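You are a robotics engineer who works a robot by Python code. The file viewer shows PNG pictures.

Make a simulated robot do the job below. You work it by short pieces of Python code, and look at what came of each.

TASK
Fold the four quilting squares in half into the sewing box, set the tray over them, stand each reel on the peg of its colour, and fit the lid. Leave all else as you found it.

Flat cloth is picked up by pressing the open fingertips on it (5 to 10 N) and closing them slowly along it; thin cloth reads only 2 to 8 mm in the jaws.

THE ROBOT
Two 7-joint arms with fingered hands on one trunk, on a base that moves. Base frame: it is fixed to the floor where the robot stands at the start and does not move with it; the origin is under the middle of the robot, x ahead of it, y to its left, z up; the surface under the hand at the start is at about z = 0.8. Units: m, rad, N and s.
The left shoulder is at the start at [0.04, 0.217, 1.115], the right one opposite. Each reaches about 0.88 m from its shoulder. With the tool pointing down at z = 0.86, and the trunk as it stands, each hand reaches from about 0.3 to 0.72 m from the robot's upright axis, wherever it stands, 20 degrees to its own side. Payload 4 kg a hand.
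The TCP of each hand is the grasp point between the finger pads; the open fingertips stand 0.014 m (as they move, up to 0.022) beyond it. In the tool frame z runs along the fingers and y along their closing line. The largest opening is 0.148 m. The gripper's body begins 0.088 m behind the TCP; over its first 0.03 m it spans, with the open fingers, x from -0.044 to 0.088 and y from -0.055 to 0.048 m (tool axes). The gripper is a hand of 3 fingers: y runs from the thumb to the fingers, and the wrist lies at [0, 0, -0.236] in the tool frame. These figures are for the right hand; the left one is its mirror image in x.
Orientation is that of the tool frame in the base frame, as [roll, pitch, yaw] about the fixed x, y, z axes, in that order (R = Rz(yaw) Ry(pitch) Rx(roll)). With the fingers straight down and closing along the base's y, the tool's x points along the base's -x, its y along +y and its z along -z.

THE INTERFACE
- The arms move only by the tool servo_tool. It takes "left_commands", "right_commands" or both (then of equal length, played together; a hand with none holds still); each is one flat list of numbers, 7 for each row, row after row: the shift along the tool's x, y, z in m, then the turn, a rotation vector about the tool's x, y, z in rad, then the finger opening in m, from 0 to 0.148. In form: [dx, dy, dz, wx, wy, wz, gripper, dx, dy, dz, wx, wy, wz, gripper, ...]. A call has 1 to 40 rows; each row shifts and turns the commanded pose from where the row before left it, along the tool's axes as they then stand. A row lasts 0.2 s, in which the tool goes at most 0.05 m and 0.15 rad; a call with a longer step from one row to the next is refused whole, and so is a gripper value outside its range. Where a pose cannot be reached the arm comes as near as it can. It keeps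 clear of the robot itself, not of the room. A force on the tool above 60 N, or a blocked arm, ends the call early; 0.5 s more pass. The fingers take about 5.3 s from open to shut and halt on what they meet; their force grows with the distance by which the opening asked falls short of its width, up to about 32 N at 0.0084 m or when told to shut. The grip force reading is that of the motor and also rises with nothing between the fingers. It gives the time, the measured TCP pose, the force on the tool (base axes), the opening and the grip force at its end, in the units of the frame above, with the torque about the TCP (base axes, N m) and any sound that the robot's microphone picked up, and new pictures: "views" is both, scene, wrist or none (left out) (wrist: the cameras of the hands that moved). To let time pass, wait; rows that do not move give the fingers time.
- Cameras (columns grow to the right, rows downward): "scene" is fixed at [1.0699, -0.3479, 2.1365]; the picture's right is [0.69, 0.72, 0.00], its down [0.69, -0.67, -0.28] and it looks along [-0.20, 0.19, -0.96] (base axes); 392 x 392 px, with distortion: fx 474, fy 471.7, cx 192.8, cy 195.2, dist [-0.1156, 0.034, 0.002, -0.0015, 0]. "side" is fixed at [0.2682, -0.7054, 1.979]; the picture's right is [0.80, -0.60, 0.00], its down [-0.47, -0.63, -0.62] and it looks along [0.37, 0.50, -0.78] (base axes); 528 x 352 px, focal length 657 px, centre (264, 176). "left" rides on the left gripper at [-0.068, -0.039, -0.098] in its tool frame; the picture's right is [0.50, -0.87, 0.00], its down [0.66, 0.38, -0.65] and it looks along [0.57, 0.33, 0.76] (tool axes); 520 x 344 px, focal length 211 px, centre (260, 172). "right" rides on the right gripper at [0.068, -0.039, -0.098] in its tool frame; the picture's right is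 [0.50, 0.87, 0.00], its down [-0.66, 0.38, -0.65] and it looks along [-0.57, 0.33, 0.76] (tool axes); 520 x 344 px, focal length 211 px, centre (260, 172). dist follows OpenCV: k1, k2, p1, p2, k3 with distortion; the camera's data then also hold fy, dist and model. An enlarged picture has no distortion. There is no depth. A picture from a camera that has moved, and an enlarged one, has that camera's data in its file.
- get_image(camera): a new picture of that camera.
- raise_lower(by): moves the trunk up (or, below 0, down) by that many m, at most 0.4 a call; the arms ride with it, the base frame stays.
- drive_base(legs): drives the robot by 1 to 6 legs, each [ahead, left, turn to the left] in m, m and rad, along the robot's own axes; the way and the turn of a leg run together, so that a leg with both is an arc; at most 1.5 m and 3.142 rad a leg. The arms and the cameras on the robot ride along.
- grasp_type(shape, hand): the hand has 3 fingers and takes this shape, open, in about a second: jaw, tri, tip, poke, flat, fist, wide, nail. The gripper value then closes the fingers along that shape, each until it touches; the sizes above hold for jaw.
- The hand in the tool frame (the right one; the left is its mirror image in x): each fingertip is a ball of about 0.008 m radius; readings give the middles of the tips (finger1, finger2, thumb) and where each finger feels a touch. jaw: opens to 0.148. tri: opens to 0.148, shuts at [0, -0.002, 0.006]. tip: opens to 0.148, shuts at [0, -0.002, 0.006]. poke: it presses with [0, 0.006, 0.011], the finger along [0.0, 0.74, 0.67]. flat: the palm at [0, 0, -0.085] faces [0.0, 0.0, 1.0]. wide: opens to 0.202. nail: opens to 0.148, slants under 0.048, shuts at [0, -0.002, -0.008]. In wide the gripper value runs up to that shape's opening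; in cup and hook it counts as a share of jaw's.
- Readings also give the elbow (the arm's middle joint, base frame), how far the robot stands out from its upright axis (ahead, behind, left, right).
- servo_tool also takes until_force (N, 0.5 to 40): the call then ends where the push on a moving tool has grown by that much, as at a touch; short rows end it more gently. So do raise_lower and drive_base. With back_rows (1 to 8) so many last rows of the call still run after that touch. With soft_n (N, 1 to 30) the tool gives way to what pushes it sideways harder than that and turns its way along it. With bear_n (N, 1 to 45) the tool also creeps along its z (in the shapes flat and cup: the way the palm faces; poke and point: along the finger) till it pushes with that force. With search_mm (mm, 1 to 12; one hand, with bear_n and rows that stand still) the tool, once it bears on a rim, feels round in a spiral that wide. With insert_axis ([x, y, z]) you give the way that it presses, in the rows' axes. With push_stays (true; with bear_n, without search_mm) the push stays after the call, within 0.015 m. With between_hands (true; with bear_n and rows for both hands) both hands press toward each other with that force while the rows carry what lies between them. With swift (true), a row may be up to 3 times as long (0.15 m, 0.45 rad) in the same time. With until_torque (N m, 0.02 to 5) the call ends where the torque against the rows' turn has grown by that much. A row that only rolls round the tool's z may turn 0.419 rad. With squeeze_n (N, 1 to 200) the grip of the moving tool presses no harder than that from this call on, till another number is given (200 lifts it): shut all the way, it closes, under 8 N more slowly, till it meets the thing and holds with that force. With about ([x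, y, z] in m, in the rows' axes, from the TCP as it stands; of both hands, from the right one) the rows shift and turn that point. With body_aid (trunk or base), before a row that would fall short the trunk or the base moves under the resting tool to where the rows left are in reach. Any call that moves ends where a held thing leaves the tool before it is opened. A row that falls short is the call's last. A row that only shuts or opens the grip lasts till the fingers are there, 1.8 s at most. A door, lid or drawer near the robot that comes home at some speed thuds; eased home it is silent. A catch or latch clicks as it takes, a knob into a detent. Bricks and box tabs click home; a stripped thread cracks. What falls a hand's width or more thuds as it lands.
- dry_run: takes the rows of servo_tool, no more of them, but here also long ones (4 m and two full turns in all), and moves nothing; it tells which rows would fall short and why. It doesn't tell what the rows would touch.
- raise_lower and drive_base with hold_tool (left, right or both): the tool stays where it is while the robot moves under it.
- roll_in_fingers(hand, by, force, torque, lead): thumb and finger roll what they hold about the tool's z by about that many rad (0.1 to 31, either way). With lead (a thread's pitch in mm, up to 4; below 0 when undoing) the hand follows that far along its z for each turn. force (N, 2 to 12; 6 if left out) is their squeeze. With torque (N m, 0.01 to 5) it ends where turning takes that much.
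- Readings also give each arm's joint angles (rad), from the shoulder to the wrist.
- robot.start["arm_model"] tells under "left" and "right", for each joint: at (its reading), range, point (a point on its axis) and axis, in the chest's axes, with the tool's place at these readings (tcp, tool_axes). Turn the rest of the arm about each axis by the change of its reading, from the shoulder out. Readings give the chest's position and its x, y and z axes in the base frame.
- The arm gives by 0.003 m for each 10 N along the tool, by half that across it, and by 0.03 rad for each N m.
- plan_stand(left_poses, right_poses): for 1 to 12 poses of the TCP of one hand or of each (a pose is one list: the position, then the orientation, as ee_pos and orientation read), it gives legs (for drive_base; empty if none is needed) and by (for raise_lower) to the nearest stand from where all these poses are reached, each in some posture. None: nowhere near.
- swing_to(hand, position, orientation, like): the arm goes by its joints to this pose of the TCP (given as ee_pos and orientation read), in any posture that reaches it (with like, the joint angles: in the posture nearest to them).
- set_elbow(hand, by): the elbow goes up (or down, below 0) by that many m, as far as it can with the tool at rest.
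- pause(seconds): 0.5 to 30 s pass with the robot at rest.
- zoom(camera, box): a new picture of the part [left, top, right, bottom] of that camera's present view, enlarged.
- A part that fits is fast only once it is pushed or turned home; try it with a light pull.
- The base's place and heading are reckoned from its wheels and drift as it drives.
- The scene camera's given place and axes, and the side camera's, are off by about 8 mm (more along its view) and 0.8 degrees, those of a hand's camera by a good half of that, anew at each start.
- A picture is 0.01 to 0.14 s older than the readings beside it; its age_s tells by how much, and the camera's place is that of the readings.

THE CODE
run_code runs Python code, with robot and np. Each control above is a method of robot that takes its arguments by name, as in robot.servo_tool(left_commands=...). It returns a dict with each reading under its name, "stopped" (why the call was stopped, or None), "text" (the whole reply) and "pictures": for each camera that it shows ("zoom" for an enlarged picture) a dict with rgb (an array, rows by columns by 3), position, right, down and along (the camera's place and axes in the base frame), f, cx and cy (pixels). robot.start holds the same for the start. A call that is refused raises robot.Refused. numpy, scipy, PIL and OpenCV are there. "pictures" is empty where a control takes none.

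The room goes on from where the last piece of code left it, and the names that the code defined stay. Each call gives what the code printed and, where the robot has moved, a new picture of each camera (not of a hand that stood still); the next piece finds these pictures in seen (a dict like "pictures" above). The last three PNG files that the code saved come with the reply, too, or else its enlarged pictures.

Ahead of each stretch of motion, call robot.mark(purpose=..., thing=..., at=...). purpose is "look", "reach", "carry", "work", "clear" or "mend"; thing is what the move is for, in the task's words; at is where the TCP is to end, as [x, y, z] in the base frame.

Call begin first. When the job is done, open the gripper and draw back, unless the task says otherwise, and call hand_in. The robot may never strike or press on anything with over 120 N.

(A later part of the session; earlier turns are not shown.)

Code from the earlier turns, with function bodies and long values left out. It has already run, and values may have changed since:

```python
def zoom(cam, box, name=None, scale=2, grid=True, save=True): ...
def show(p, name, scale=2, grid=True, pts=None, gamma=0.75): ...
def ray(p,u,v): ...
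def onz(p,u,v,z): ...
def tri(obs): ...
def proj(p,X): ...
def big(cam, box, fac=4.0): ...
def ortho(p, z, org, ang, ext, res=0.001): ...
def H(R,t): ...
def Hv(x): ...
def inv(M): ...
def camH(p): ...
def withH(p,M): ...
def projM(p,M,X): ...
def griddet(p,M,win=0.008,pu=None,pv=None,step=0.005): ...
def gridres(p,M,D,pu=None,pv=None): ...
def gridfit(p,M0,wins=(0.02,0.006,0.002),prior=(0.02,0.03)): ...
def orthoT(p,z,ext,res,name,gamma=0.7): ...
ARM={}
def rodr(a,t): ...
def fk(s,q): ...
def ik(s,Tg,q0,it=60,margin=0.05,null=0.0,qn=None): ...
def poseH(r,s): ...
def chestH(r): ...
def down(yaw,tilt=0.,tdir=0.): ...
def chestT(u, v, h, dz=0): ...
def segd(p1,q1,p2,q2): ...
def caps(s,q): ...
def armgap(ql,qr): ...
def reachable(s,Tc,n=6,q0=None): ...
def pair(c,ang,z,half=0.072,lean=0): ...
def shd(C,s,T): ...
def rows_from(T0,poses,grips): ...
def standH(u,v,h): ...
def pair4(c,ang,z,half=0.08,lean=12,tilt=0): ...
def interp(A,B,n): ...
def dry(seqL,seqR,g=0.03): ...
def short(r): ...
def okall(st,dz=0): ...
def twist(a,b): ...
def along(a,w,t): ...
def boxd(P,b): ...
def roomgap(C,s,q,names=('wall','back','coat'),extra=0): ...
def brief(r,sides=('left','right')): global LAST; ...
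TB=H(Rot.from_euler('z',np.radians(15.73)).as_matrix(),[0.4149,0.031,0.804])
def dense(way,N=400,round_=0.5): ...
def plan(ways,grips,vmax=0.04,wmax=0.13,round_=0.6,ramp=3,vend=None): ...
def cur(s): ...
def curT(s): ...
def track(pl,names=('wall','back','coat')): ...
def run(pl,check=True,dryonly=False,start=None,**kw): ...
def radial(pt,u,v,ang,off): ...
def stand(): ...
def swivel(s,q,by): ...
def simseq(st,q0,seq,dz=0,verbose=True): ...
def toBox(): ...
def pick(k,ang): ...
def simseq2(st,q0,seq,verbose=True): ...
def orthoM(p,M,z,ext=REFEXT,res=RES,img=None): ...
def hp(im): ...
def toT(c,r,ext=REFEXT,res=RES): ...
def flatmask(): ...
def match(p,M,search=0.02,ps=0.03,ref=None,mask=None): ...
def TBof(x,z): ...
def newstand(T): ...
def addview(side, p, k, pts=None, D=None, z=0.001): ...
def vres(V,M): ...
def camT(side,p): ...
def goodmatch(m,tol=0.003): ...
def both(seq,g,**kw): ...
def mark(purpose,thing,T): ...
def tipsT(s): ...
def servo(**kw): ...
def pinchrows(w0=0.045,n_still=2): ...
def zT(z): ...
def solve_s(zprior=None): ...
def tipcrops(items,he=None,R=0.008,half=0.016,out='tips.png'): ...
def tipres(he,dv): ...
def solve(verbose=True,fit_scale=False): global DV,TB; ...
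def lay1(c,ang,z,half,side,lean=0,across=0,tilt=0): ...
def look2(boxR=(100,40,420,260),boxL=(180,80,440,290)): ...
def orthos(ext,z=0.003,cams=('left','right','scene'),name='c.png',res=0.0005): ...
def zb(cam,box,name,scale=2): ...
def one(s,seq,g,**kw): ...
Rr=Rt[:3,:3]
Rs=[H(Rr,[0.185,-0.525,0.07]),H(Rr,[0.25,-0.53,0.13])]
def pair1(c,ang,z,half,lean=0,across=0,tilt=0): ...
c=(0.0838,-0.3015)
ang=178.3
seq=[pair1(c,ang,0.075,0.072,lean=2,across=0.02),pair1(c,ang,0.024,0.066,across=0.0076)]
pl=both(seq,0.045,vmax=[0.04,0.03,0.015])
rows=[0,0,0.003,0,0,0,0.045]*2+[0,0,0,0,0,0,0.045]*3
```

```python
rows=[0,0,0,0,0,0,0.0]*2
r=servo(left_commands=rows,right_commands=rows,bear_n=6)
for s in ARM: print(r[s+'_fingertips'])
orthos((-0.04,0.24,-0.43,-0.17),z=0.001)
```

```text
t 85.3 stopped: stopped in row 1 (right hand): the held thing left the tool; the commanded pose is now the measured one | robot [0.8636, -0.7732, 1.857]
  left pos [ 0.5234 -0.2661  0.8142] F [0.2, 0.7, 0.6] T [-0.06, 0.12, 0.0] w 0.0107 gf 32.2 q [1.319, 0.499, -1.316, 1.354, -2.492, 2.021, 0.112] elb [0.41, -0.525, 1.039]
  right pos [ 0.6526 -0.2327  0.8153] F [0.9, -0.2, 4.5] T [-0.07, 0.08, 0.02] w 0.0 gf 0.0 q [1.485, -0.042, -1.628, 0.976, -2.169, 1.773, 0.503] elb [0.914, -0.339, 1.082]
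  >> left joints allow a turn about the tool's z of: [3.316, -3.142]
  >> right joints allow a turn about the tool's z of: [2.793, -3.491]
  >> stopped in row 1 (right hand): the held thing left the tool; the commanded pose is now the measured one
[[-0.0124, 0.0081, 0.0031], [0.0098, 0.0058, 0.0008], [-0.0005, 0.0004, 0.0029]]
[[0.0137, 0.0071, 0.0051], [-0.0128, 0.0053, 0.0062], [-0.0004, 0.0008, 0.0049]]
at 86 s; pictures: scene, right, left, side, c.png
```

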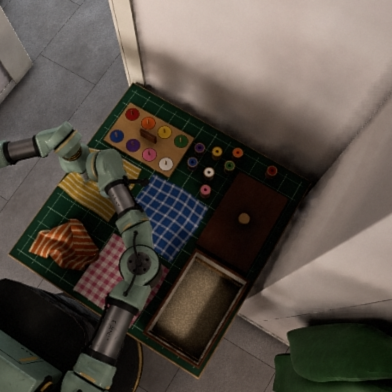

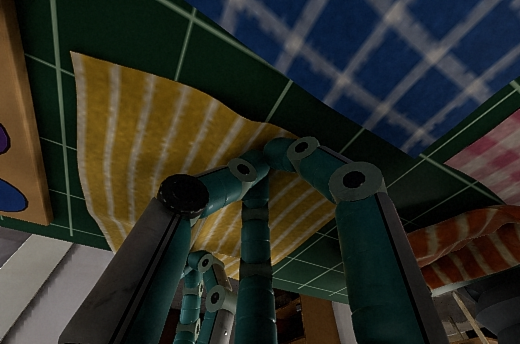

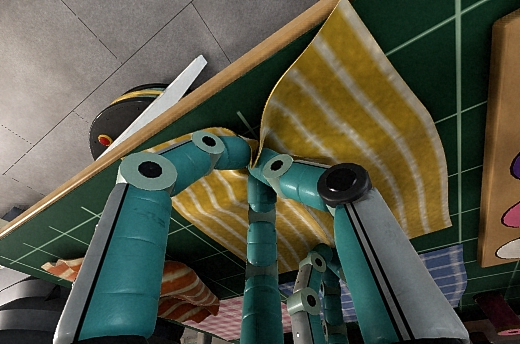

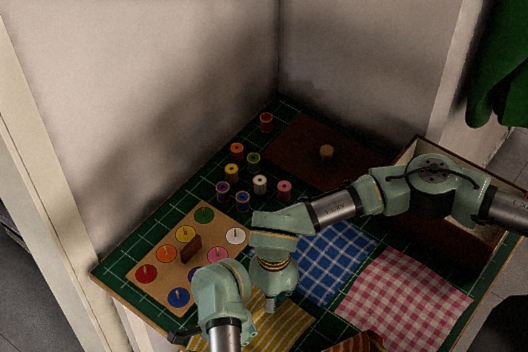

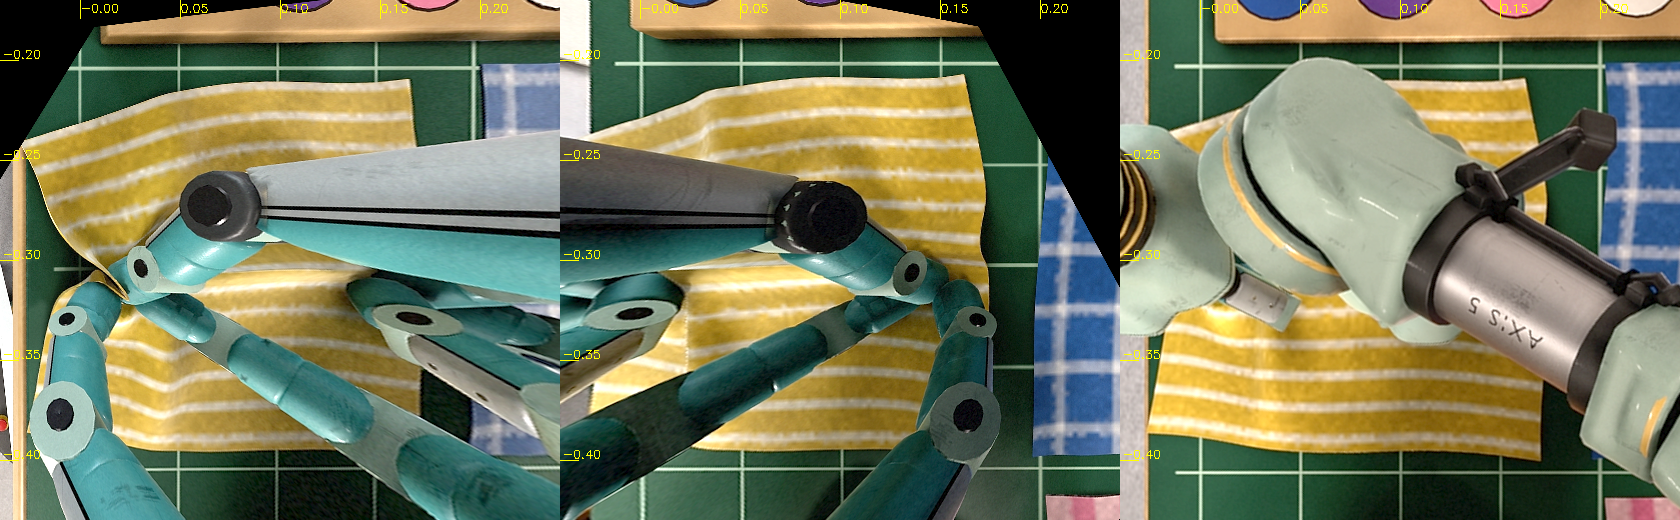

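```python
Rp=H(down(ang-30),[0.146,-0.305,0.026])
mark('mend','yellow quilting square',Rp)
Rc=curT('right')
pl=plan({'right':[cur('right'),TB@H(Rc[:3,:3],Rc[:3,3]+[0,0,0.018]),TB@H(down(ang-26),[0.147,-0.305,0.036]),TB@Rp]},{'right':[0,0.004,0.05,0.05]},vmax=0.01,wmax=0.06,ramp=2,round_=0.4)
r=run(pl)
print(tipsT('right'))
orthos((-0.04,0.24,-0.43,-0.17),z=0.001)
```

```text
12 rows
t 89.3 stopped: None | robot [0.8635, -0.7732, 1.857]
  right pos [ 0.6476 -0.2302  0.8231] F [0.2, -0.4, 0.1] T [0.06, 0.04, 0.01] w 0.0496 gf 0.0 q [1.482, -0.066, -1.587, 0.929, -2.215, 1.826, 0.977] elb [0.906, -0.343, 1.082]
  >> right joints allow a turn about the tool's z of: [2.269, -4.014]
[[ 0.1624 -0.3352  0.0174]
 [ 0.1137 -0.3045  0.0172]
 [ 0.1638 -0.2776  0.0168]]
at 89 s; pictures: scene, right, side, c.png
```

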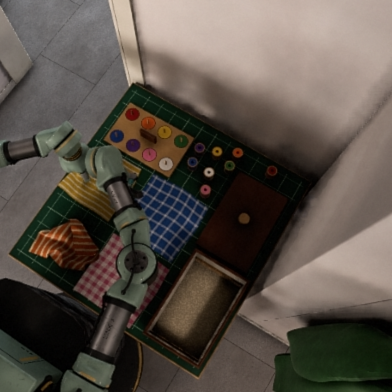

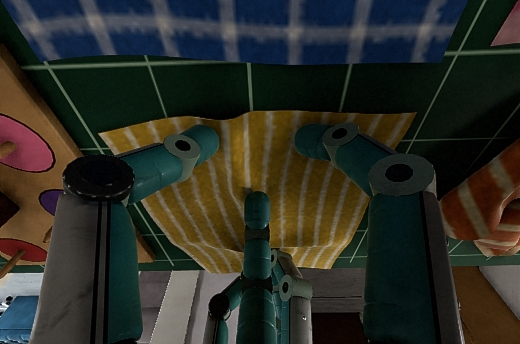

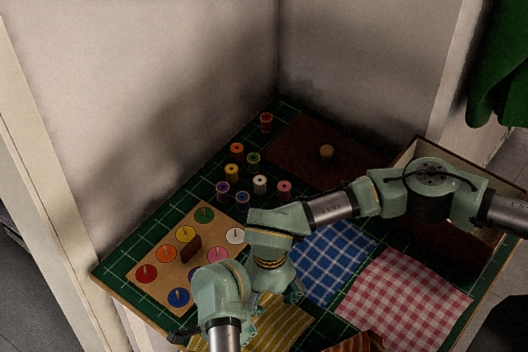

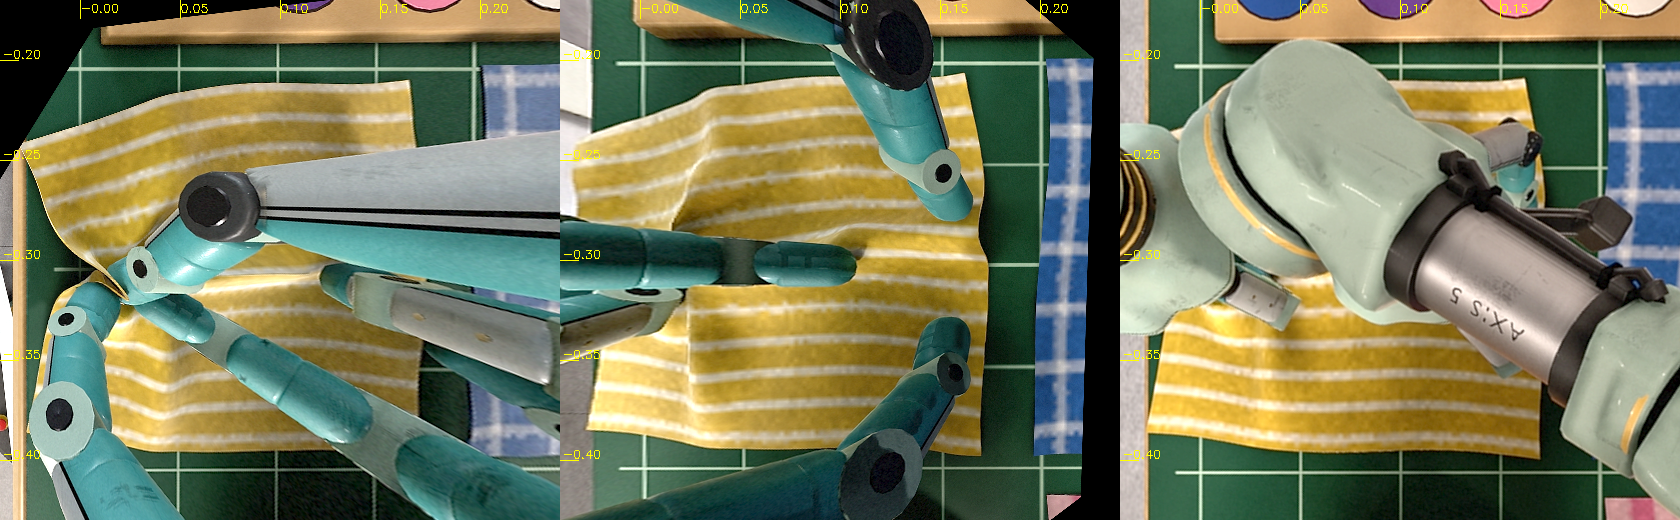

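```python
mark('work','yellow quilting square',H(Rp[:3,:3],[0.146,-0.305,0.015]))
rows=[0,0,0.003,0,0,0,0.05]*2+[0,0,0,0,0,0,0.05]*3
r=servo(right_commands=rows,bear_n=7)
if 'right_touch' not in r or r['right_touch'] is None:
    r=servo(right_commands=[0,0,0,0,0,0,0.0]*2,bear_n=7)
print(r['right_fingertips'])
orthos((-0.04,0.24,-0.43,-0.17),z=0.001)
```

```text
t 90.9 stopped: None | robot [0.8635, -0.7732, 1.857]
  right pos [ 0.648  -0.2296  0.8157] F [1.1, 0.2, 8.9] T [-0.1, -0.03, 0.02] w 0.0499 gf 0.0 q [1.47, -0.072, -1.59, 0.909, -2.215, 1.813, 0.97] elb [0.905, -0.344, 1.077]
  >> right joints allow a turn about the tool's z of: [2.269, -4.014]
t 93.8 stopped: None | robot [0.8635, -0.7732, 1.857]
  right pos [ 0.6482 -0.2295  0.8115] F [1.6, -0.4, 7.7] T [0.03, 0.04, 0.01] w 0.0113 gf 31.9 q [1.463, -0.072, -1.592, 0.909, -2.218, 1.805, 0.976] elb [0.905, -0.344, 1.074]
  >> right joints allow a turn about the tool's z of: [2.269, -4.014]
[[0.0071, 0.0073, 0.0006], [-0.0053, 0.0075, 0.0013], [0.0008, 0.0003, -0.0001]]
at 94 s; pictures: scene, right, side, c.png
```

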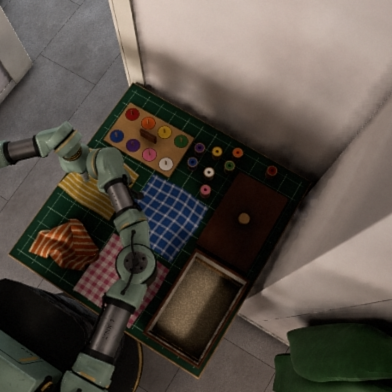

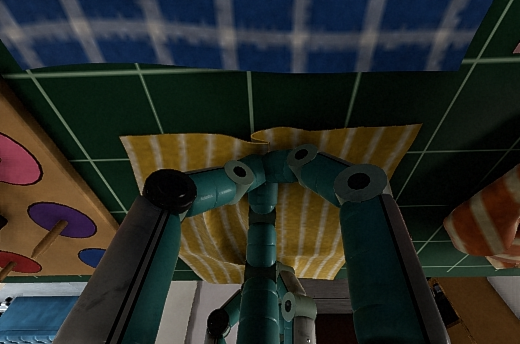

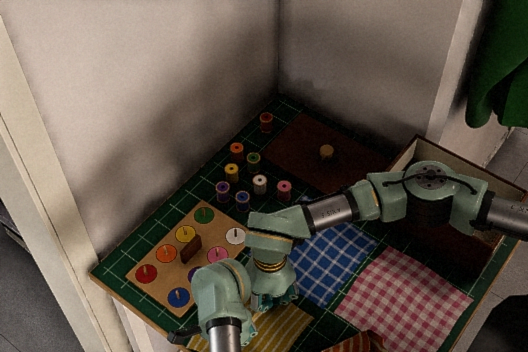

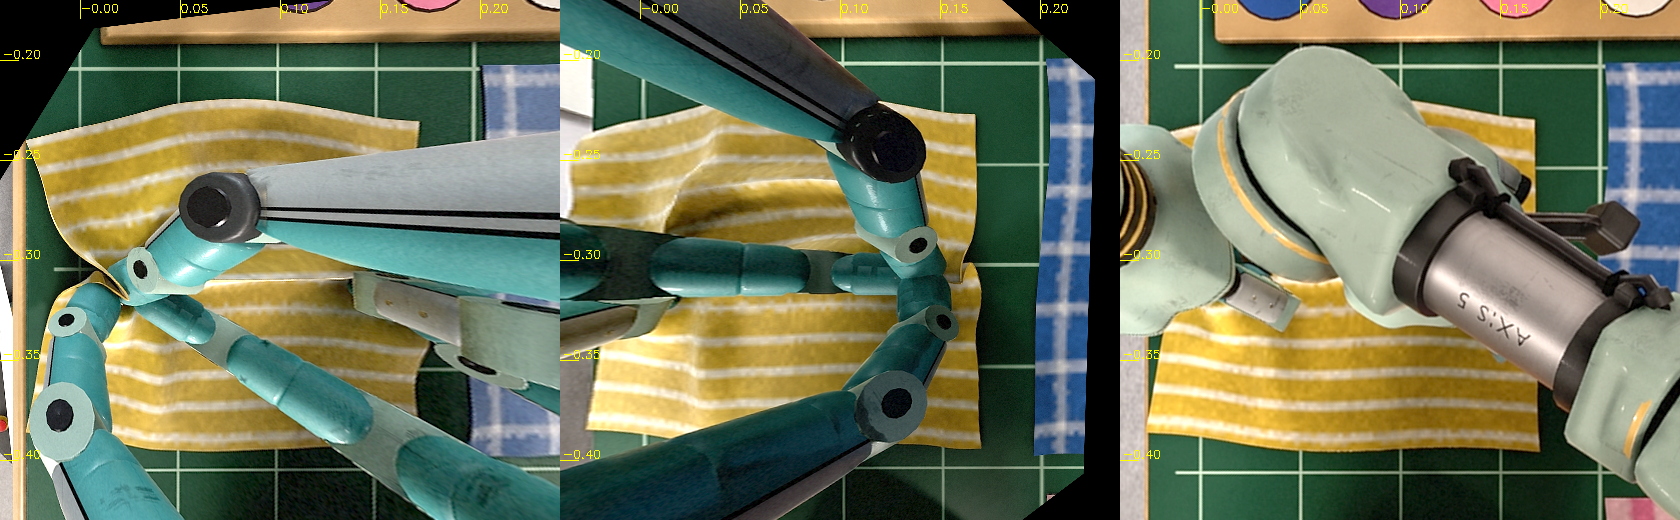

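```python
def shiftT(T,d): return H(T[:3,:3],T[:3,3]+np.array(d))
Lc,Rc=curT('left'),curT('right'); print(Lc[:3,3],Rc[:3,3])
Lg=H(down(ang),[Lc[0,3],Lc[1,3],0.06]); Rg=H(down(ang-30),[Rc[0,3]+0.002,Rc[1,3]-0.002,0.06])
mark('carry','yellow quilting square',Rg)
pl=both([(Lg,Rg)],0.0,vmax=0.01,ramp=2)
r=run(pl)
for s in ARM: print(r[s+'_fingertips'])
zb('left',(60,0,480,300),'a'); zb('right',(60,60,460,320),'b')
```

```text
[ 0.0171 -0.3065  0.014 ] [ 0.1472 -0.3056  0.0115]
6 rows
t 95.1 stopped: stopped in row 5 (right hand): the held thing left the tool; the commanded pose is now the measured one | robot [0.8635, -0.7732, 1.857]
  left pos [ 0.5227 -0.2663  0.8459] F [1.0, 0.6, -0.4] T [-0.11, 0.17, 0.0] w 0.0098 gf 31.8 q [1.384, 0.508, -1.326, 1.375, -2.468, 2.073, 0.099] elb [0.406, -0.523, 1.059]
  right pos [ 0.6502 -0.2308  0.8425] F [-0.1, -0.1, -0.4] T [0.02, -0.02, 0.0] w 0.0001 gf 0.1 q [1.515, -0.042, -1.581, 0.976, -2.197, 1.845, 0.99] elb [0.914, -0.338, 1.094]
  >> left joints allow a turn about the tool's z of: [3.316, -3.142]
  >> right joints allow a turn about the tool's z of: [2.269, -4.014]
  >> stopped in row 5 (right hand): the held thing left the tool; the commanded pose is now the measured one
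[[-0.0124, 0.0097, 0.003], [0.0092, 0.0039, -0.0001], [0.0007, 0.0014, 0.0018]]
[[0.0108, 0.0076, 0.0064], [-0.0096, 0.0054, 0.006], [-0.0004, -0.0059, 0.0054]]
at 96 s; pictures: scene, right, left, side, a.png, b.png
```

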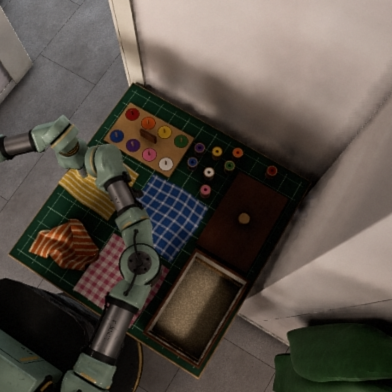

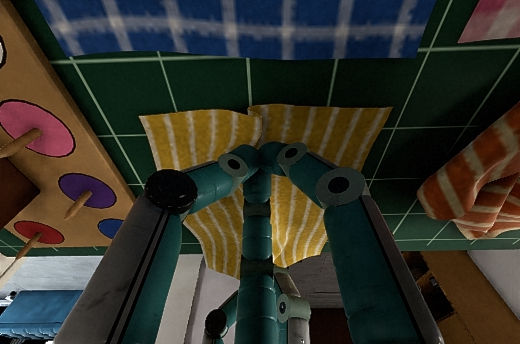

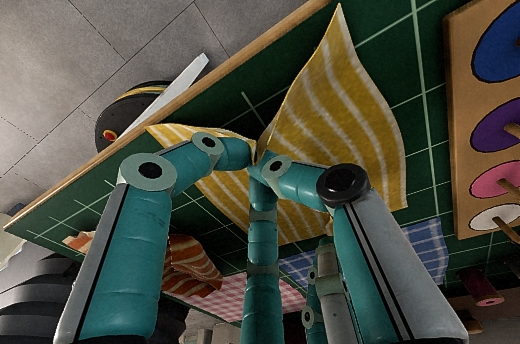

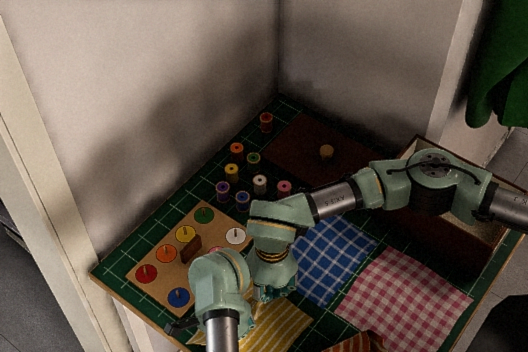

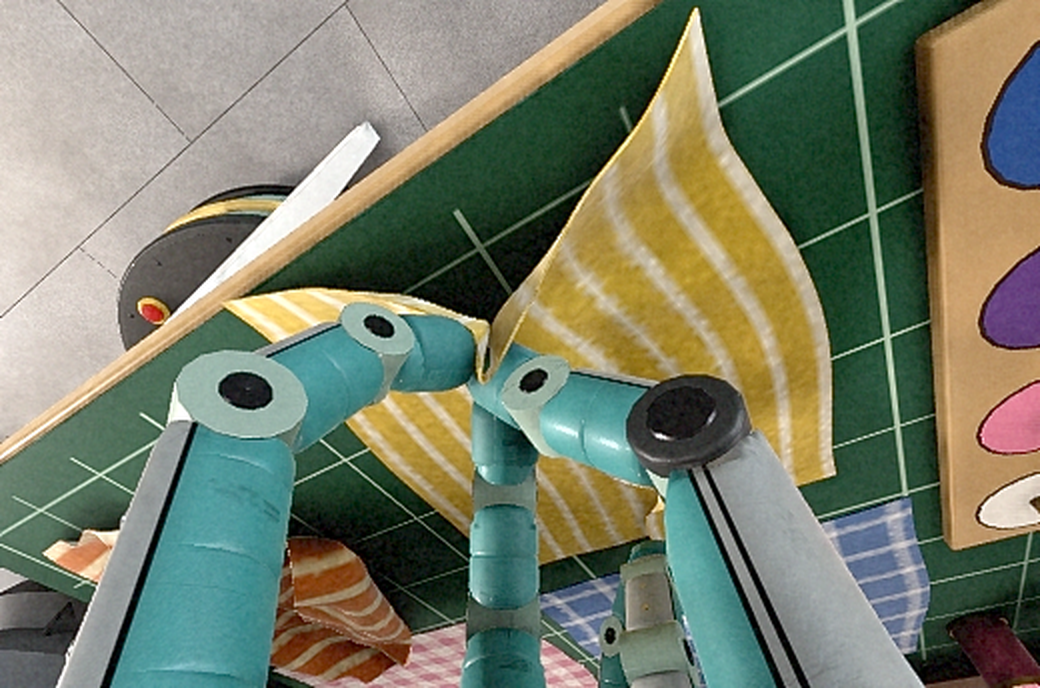

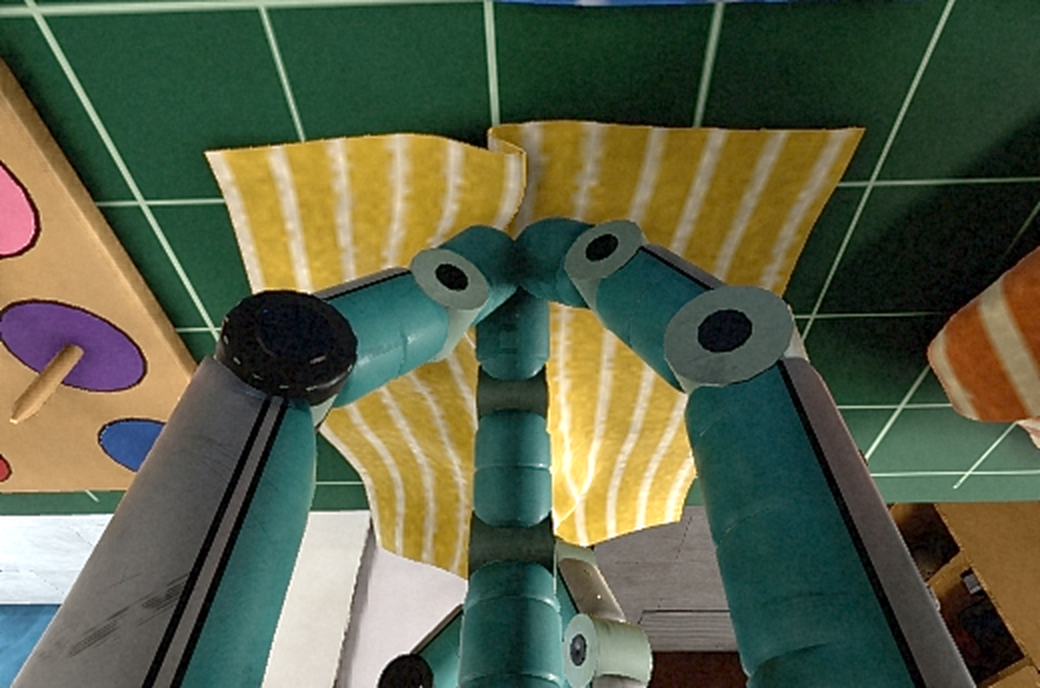

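```python
orthos((-0.04,0.24,-0.43,-0.17),z=0.001)
print(curT('left')[:3,3],curT('right')[:3,3])
```

```text
[ 0.0164 -0.3058  0.0459] [ 0.1488 -0.3074  0.0425]
at 100 s; pictures: c.png
```

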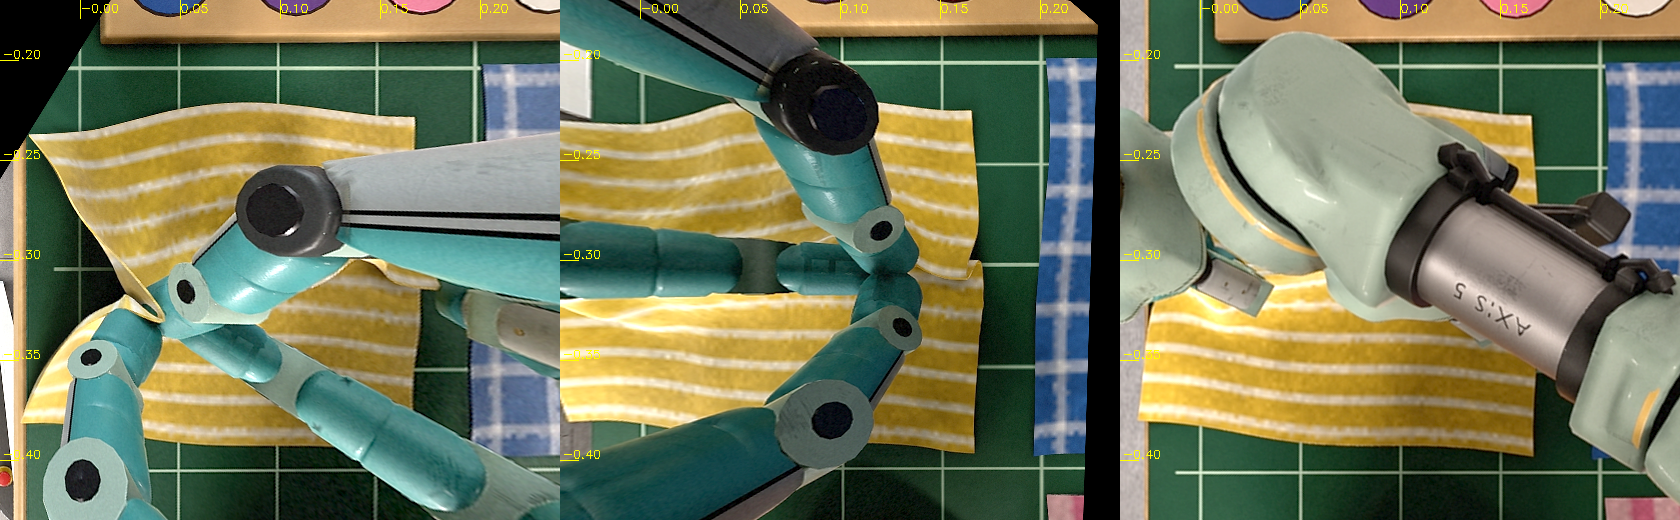

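```python
Lc=curT('left')
Lg=H(down(ang,7,ang+180),[0.016,-0.308,0.04]); Rp=H(down(ang),[0.1355,-0.319,0.026])
mark('mend','yellow quilting square',Rp)
pl=plan({'left':[cur('left'),TB@interp(Lc,Lg,2)[0],TB@Lg],'right':[cur('right'),TB@H(down(ang-6),[0.138,-0.317,0.046]),TB@Rp]},{'left':0.0,'right':0.047},vmax=0.008,wmax=0.06,ramp=2,round_=0.4)
r=run(pl)
rows=[0,0,0.003,0,0,0,0.047]*2+[0,0,0,0,0,0,0.047]*3
r=servo(right_commands=rows,bear_n=7)
print(tipsT('right'))
orthos((-0.04,0.24,-0.43,-0.17),z=0.001)
```

```text
11 rows
t 102.5 stopped: None | robot [0.8635, -0.7732, 1.857]
  left pos [ 0.5228 -0.2686  0.8401] F [0.3, -0.1, 0.3] T [0.01, 0.07, 0.03] w 0.0098 gf 32.1 q [1.319, 0.555, -1.236, 1.386, -2.4, 2.005, 0.087] elb [0.394, -0.538, 1.043]
  right pos [ 0.6406 -0.2456  0.8261] F [0.4, 0.0, 0.4] T [0.0, 0.08, 0.03] w 0.0466 gf 0.1 q [1.513, -0.065, -1.646, 0.995, -2.135, 1.775, 0.539] elb [0.907, -0.342, 1.091]
  >> left joints allow a turn about the tool's z of: [3.316, -3.142]
  >> right joints allow a turn about the tool's z of: [2.793, -3.491]
t 103.9 stopped: None | robot [0.8635, -0.7732, 1.857]
  right pos [ 0.6405 -0.2459  0.8155] F [0.8, -1.3, 8.5] T [-0.12, -0.12, 0.03] w 0.0472 gf 0.0 q [1.494, -0.072, -1.651, 0.974, -2.136, 1.759, 0.536] elb [0.905, -0.343, 1.084]
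  >> right joints allow a turn about the tool's z of: [2.793, -3.491]
[[ 0.1624 -0.3355  0.0097]
 [ 0.1069 -0.3342  0.0091]
 [ 0.1364 -0.2888  0.0088]]
at 105 s; pictures: scene, right, left, side, c.png
```

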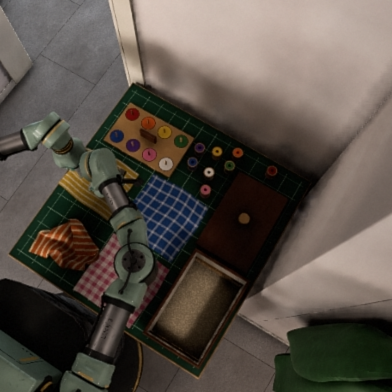

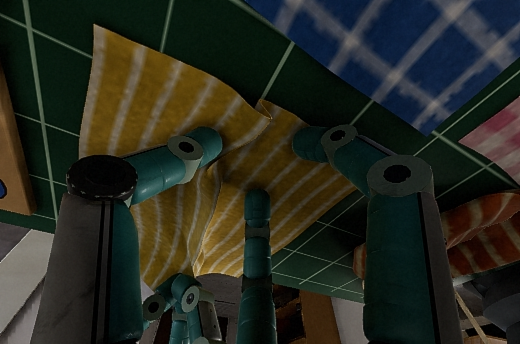

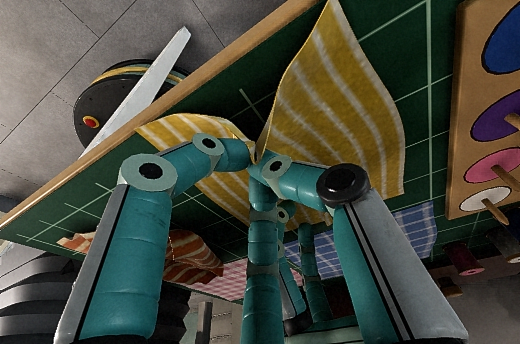

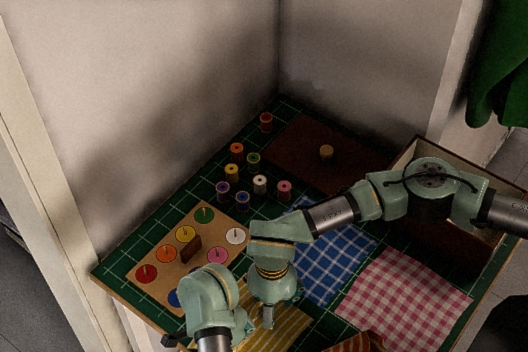

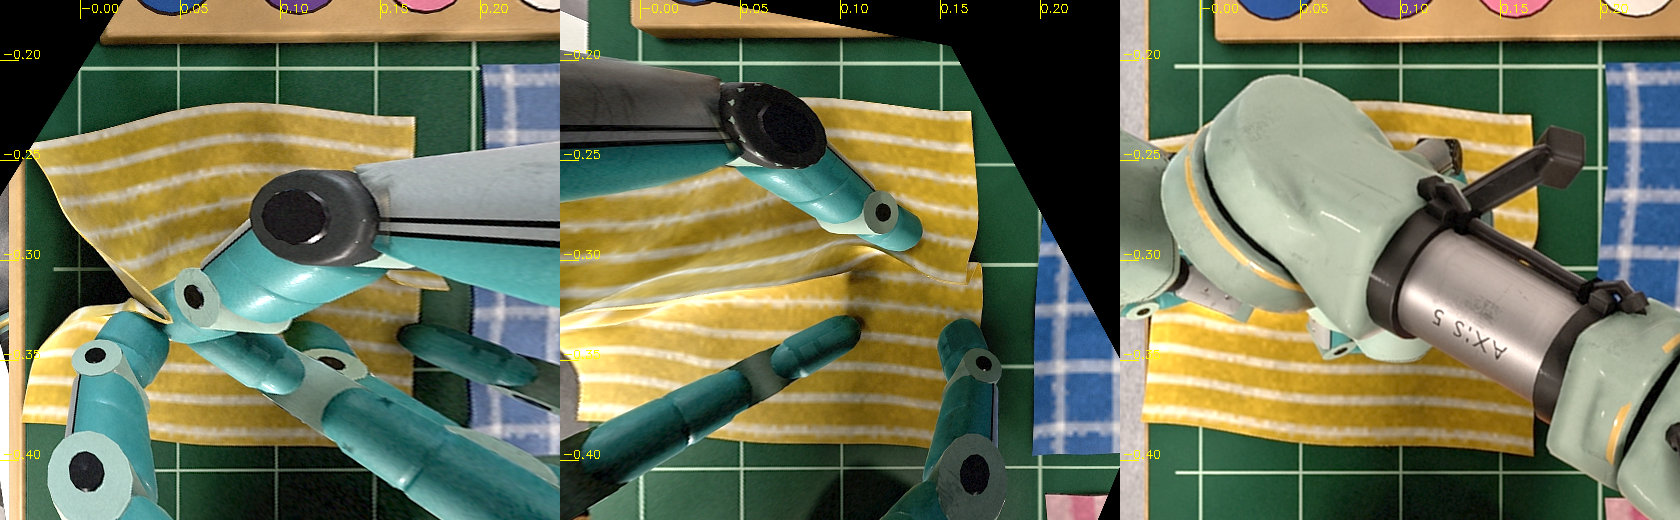

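```python
r=servo(right_commands=[0,0,0,0,0,0,0.0]*2,bear_n=7)
print(r['right_fingertips'])
zb('right',(100,20,420,260),'b'); orthos((-0.04,0.24,-0.43,-0.17),z=0.001)
```

```text
t 109.2 stopped: stopped in row 1 (right hand): the held thing left the tool; the commanded pose is now the measured one | robot [0.8635, -0.7732, 1.857]
  right pos [ 0.6401 -0.245   0.8154] F [-0.6, 1.5, 8.3] T [0.14, 0.04, 0.01] w 0.0022 gf 0.0 q [1.494, -0.068, -1.651, 0.983, -2.142, 1.754, 0.545] elb [0.906, -0.343, 1.084]
  >> right joints allow a turn about the tool's z of: [2.793, -3.491]
  >> stopped in row 1 (right hand): the held thing left the tool; the commanded pose is now the measured one
[[0.011, 0.0063, 0.0061], [-0.01, 0.0061, 0.0053], [0.0, -0.0079, 0.0067]]
at 111 s; pictures: scene, right, side, b.png, c.png
```

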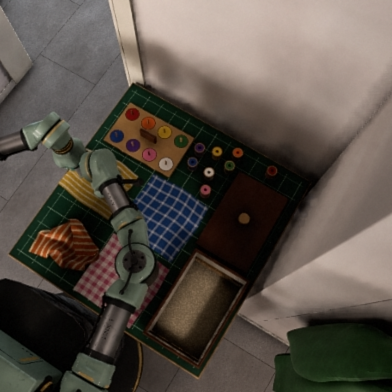

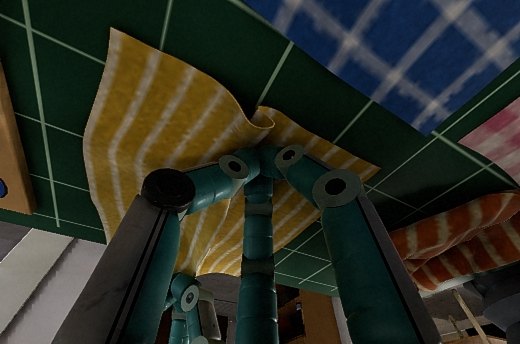

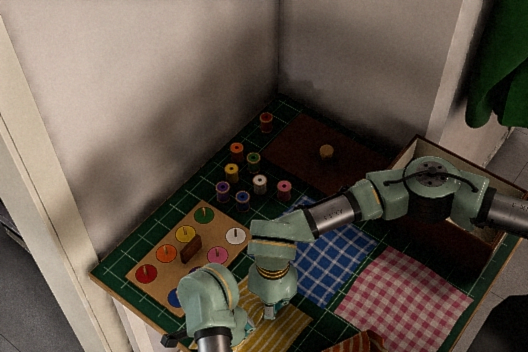

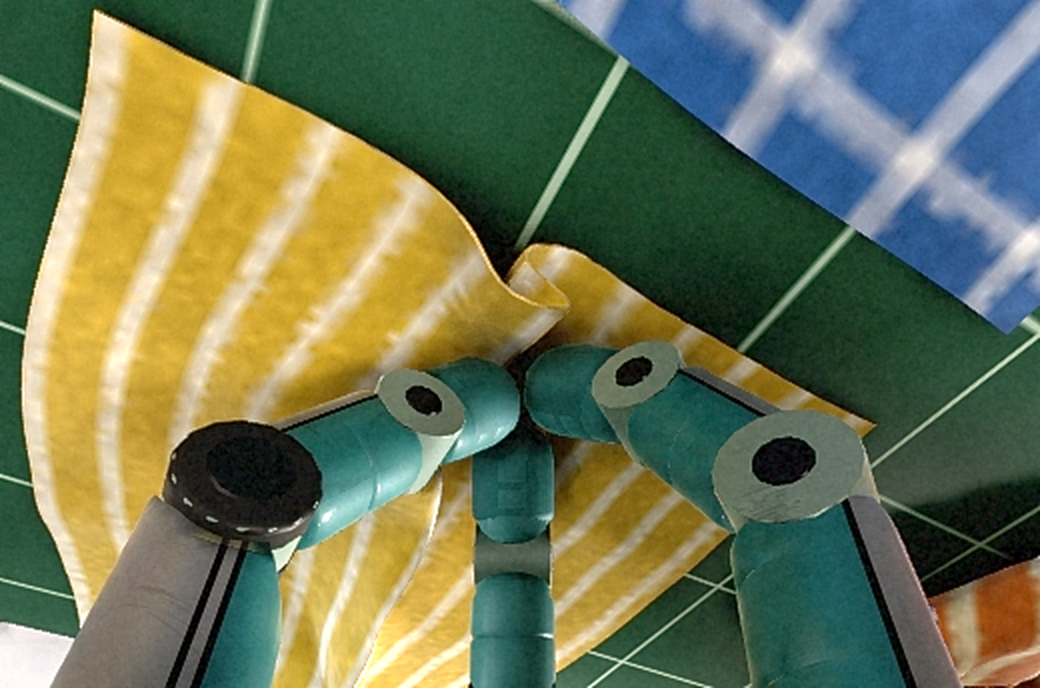

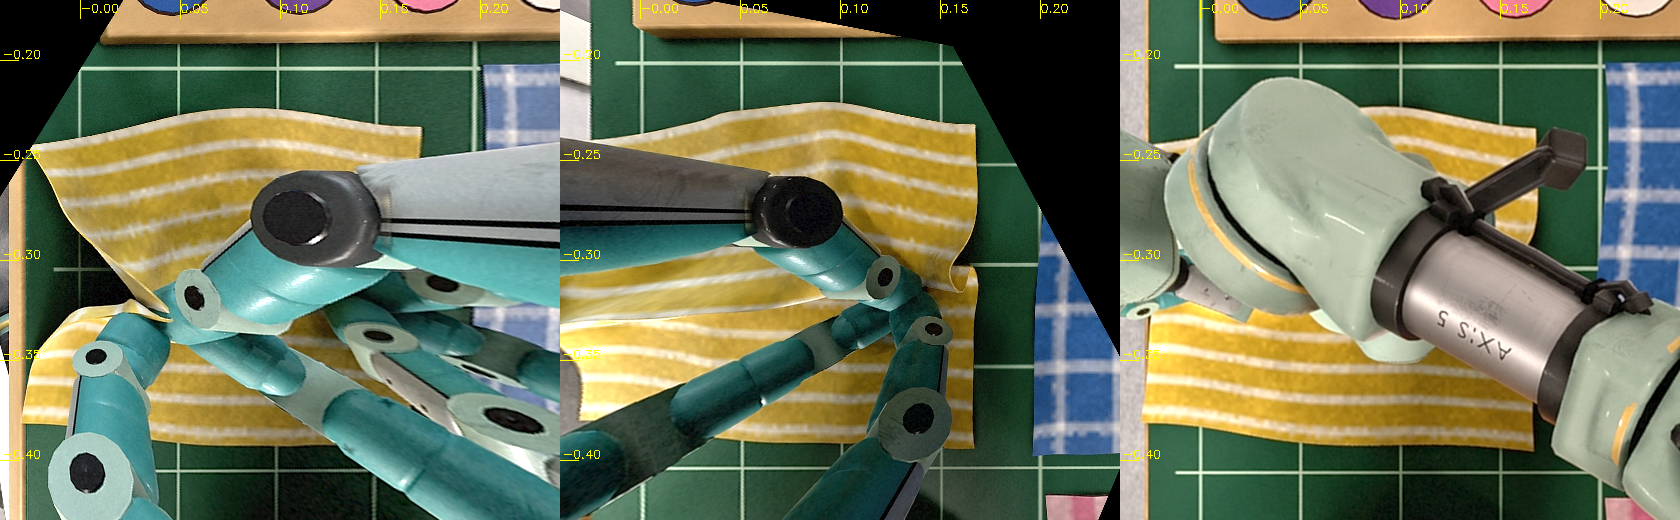

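```python
Rc=curT('right')
Rp=H(down(ang+30,5,ang-180),[0.176,-0.314,0.03])
mark('mend','yellow quilting square',Rp)
pl=plan({'right':[cur('right'),TB@shiftT(Rc,[0,0,0.026]),TB@H(down(ang+24,4,ang-180),[0.172,-0.315,0.046]),TB@Rp]},{'right':[0,0.004,0.058,0.058]},vmax=0.011,wmax=0.06,ramp=2,round_=0.4)
r=run(pl)
print(tipsT('right'))
orthos((-0.04,0.24,-0.43,-0.17),z=0.001); zb('right',(100,20,420,260),'b')
```

```text
12 rows
t 114.0 stopped: None | robot [0.8635, -0.7732, 1.857]
  right pos [ 0.6787 -0.23    0.8262] F [0.2, -0.5, 0.1] T [0.09, 0.03, 0.02] w 0.0572 gf 0.1 q [1.571, -0.03, -1.77, 1.016, -2.063, 1.785, -0.005] elb [0.919, -0.336, 1.109]
  >> right joints allow a turn about the tool's z of: [3.316, -2.967]
[[ 0.2133 -0.3161  0.0235]
 [ 0.1577 -0.3464  0.0191]
 [ 0.1593 -0.2818  0.0191]]
at 116 s; pictures: scene, right, side, c.png, b.png
```

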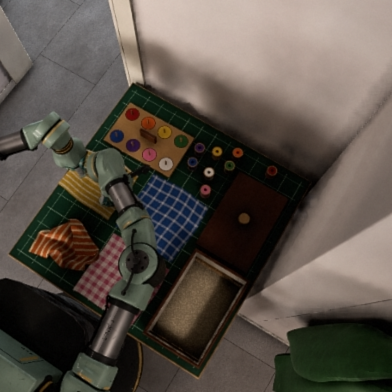

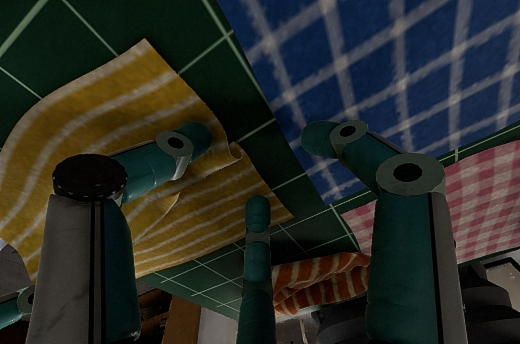

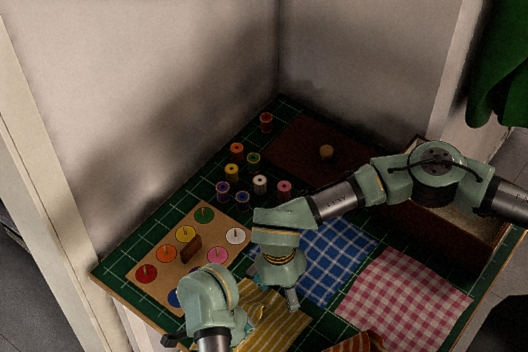

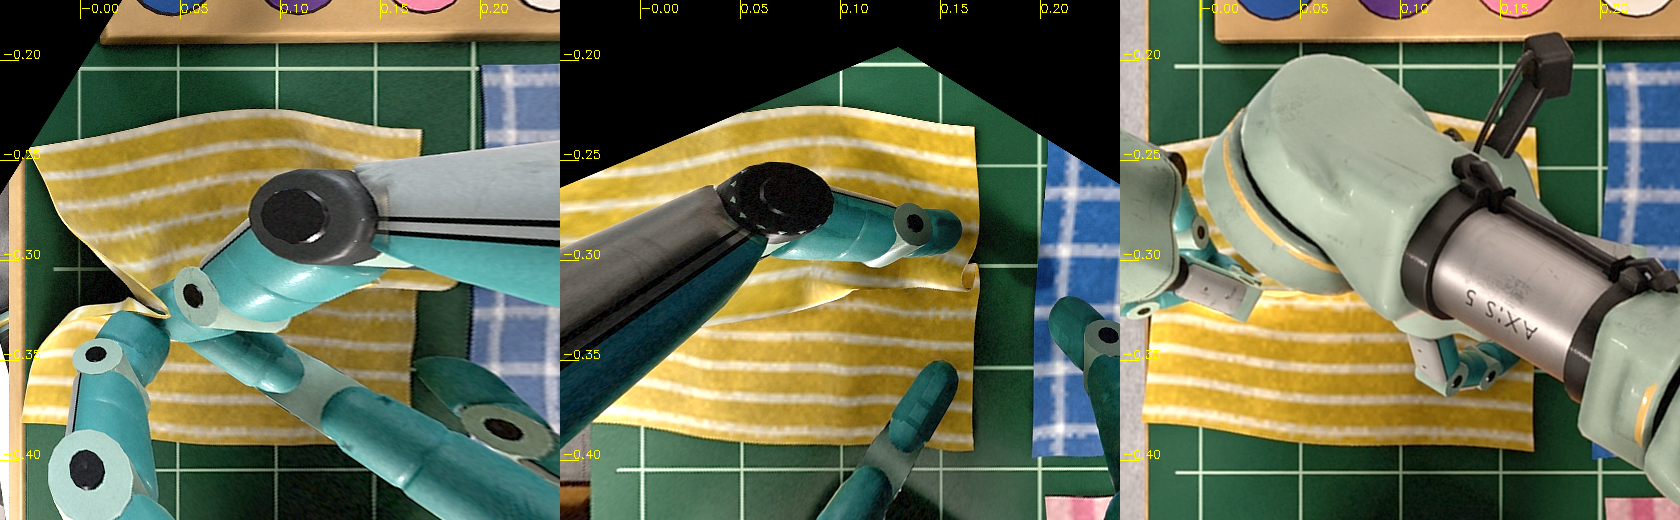

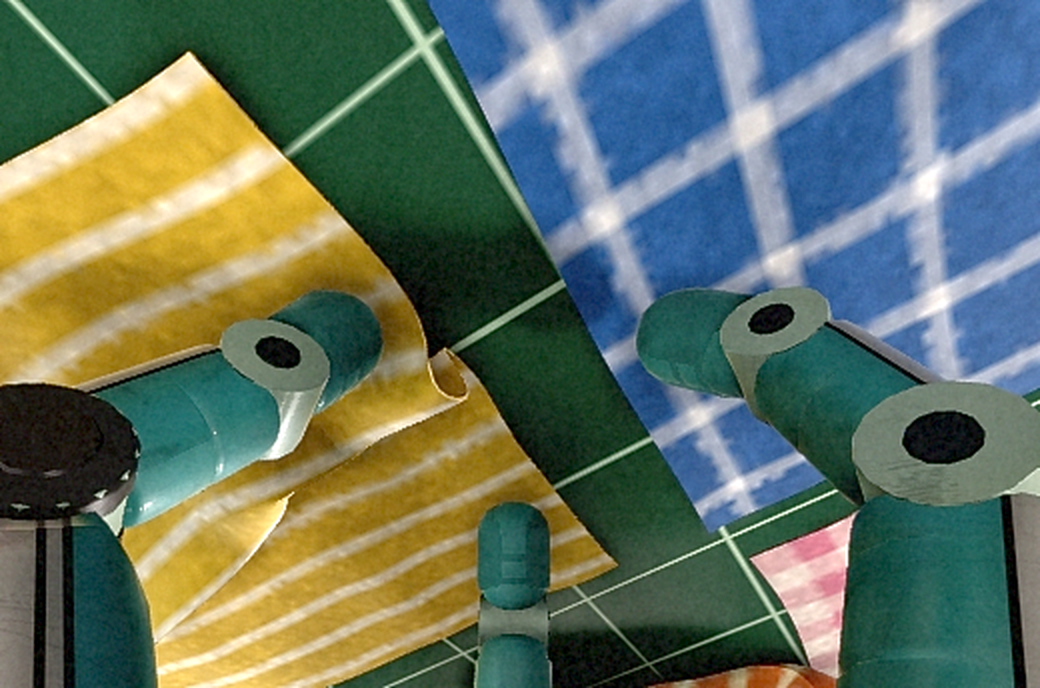

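```python
rows=[0,0,0.003,0,0,0,0.058]*2+[0,0,0,0,0,0,0.058]*3
r=servo(right_commands=rows,bear_n=6)
print(tipsT('right'))
Lc=curT('left')
pl=one('left',[shiftT(Lc,[0.013,-0.002,-0.008])],0.0,vmax=0.008,ramp=2); r=run(pl)
r=servo(right_commands=[0,0,0,0,0,0,0.0]*2,bear_n=6,squeeze_n=7)
print(r['right_fingertips'])
zb('right',(100,20,420,260),'b'); orthos((-0.04,0.24,-0.43,-0.17),z=0.001)
```

```text
t 119.7 stopped: stopped in row 3 (left hand): the held thing left the tool; the commanded pose is now the measured one | robot [0.8635, -0.7732, 1.857]
  right pos [ 0.6791 -0.2306  0.8219] F [0.8, 0.6, 0.0] T [-0.1, 0.13, -0.02] w 0.0574 gf 0.0 q [1.564, -0.028, -1.773, 1.019, -2.065, 1.778, 0.002] elb [0.919, -0.336, 1.106]
  >> right joints allow a turn about the tool's z of: [3.316, -2.967]
  >> stopped in row 3 (left hand): the held thing left the tool; the commanded pose is now the measured one
[[ 0.2135 -0.3168  0.0193]
 [ 0.1578 -0.3471  0.0147]
 [ 0.1596 -0.2825  0.0148]]
3 rows
t 121.0 stopped: None | robot [0.8635, -0.7732, 1.857]
  left pos [ 0.5353 -0.2668  0.8323] F [-0.1, 0.7, 0.3] T [-0.14, -0.01, -0.01] w 0.0 gf 32.1 q [1.306, 0.532, -1.236, 1.391, -2.409, 1.993, 0.117] elb [0.4, -0.534, 1.037]
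  >> left joints allow a turn about the tool's z of: [3.316, -3.142]
t 123.9 stopped: None | robot [0.8635, -0.7732, 1.857]
  right pos [ 0.6797 -0.2303  0.8178] F [-0.1, -0.7, 1.6] T [-0.01, 0.05, 0.0] w 0.0 gf 6.4 q [1.557, -0.028, -1.775, 1.016, -2.066, 1.772, 0.002] elb [0.919, -0.336, 1.103]
  >> right joints allow a turn about the tool's z of: [3.316, -2.967]
[[0.0062, 0.004, 0.0088], [-0.006, 0.0041, 0.0077], [0.0001, -0.0052, 0.0083]]
at 126 s; pictures: scene, right, left, side, b.png, c.png
```

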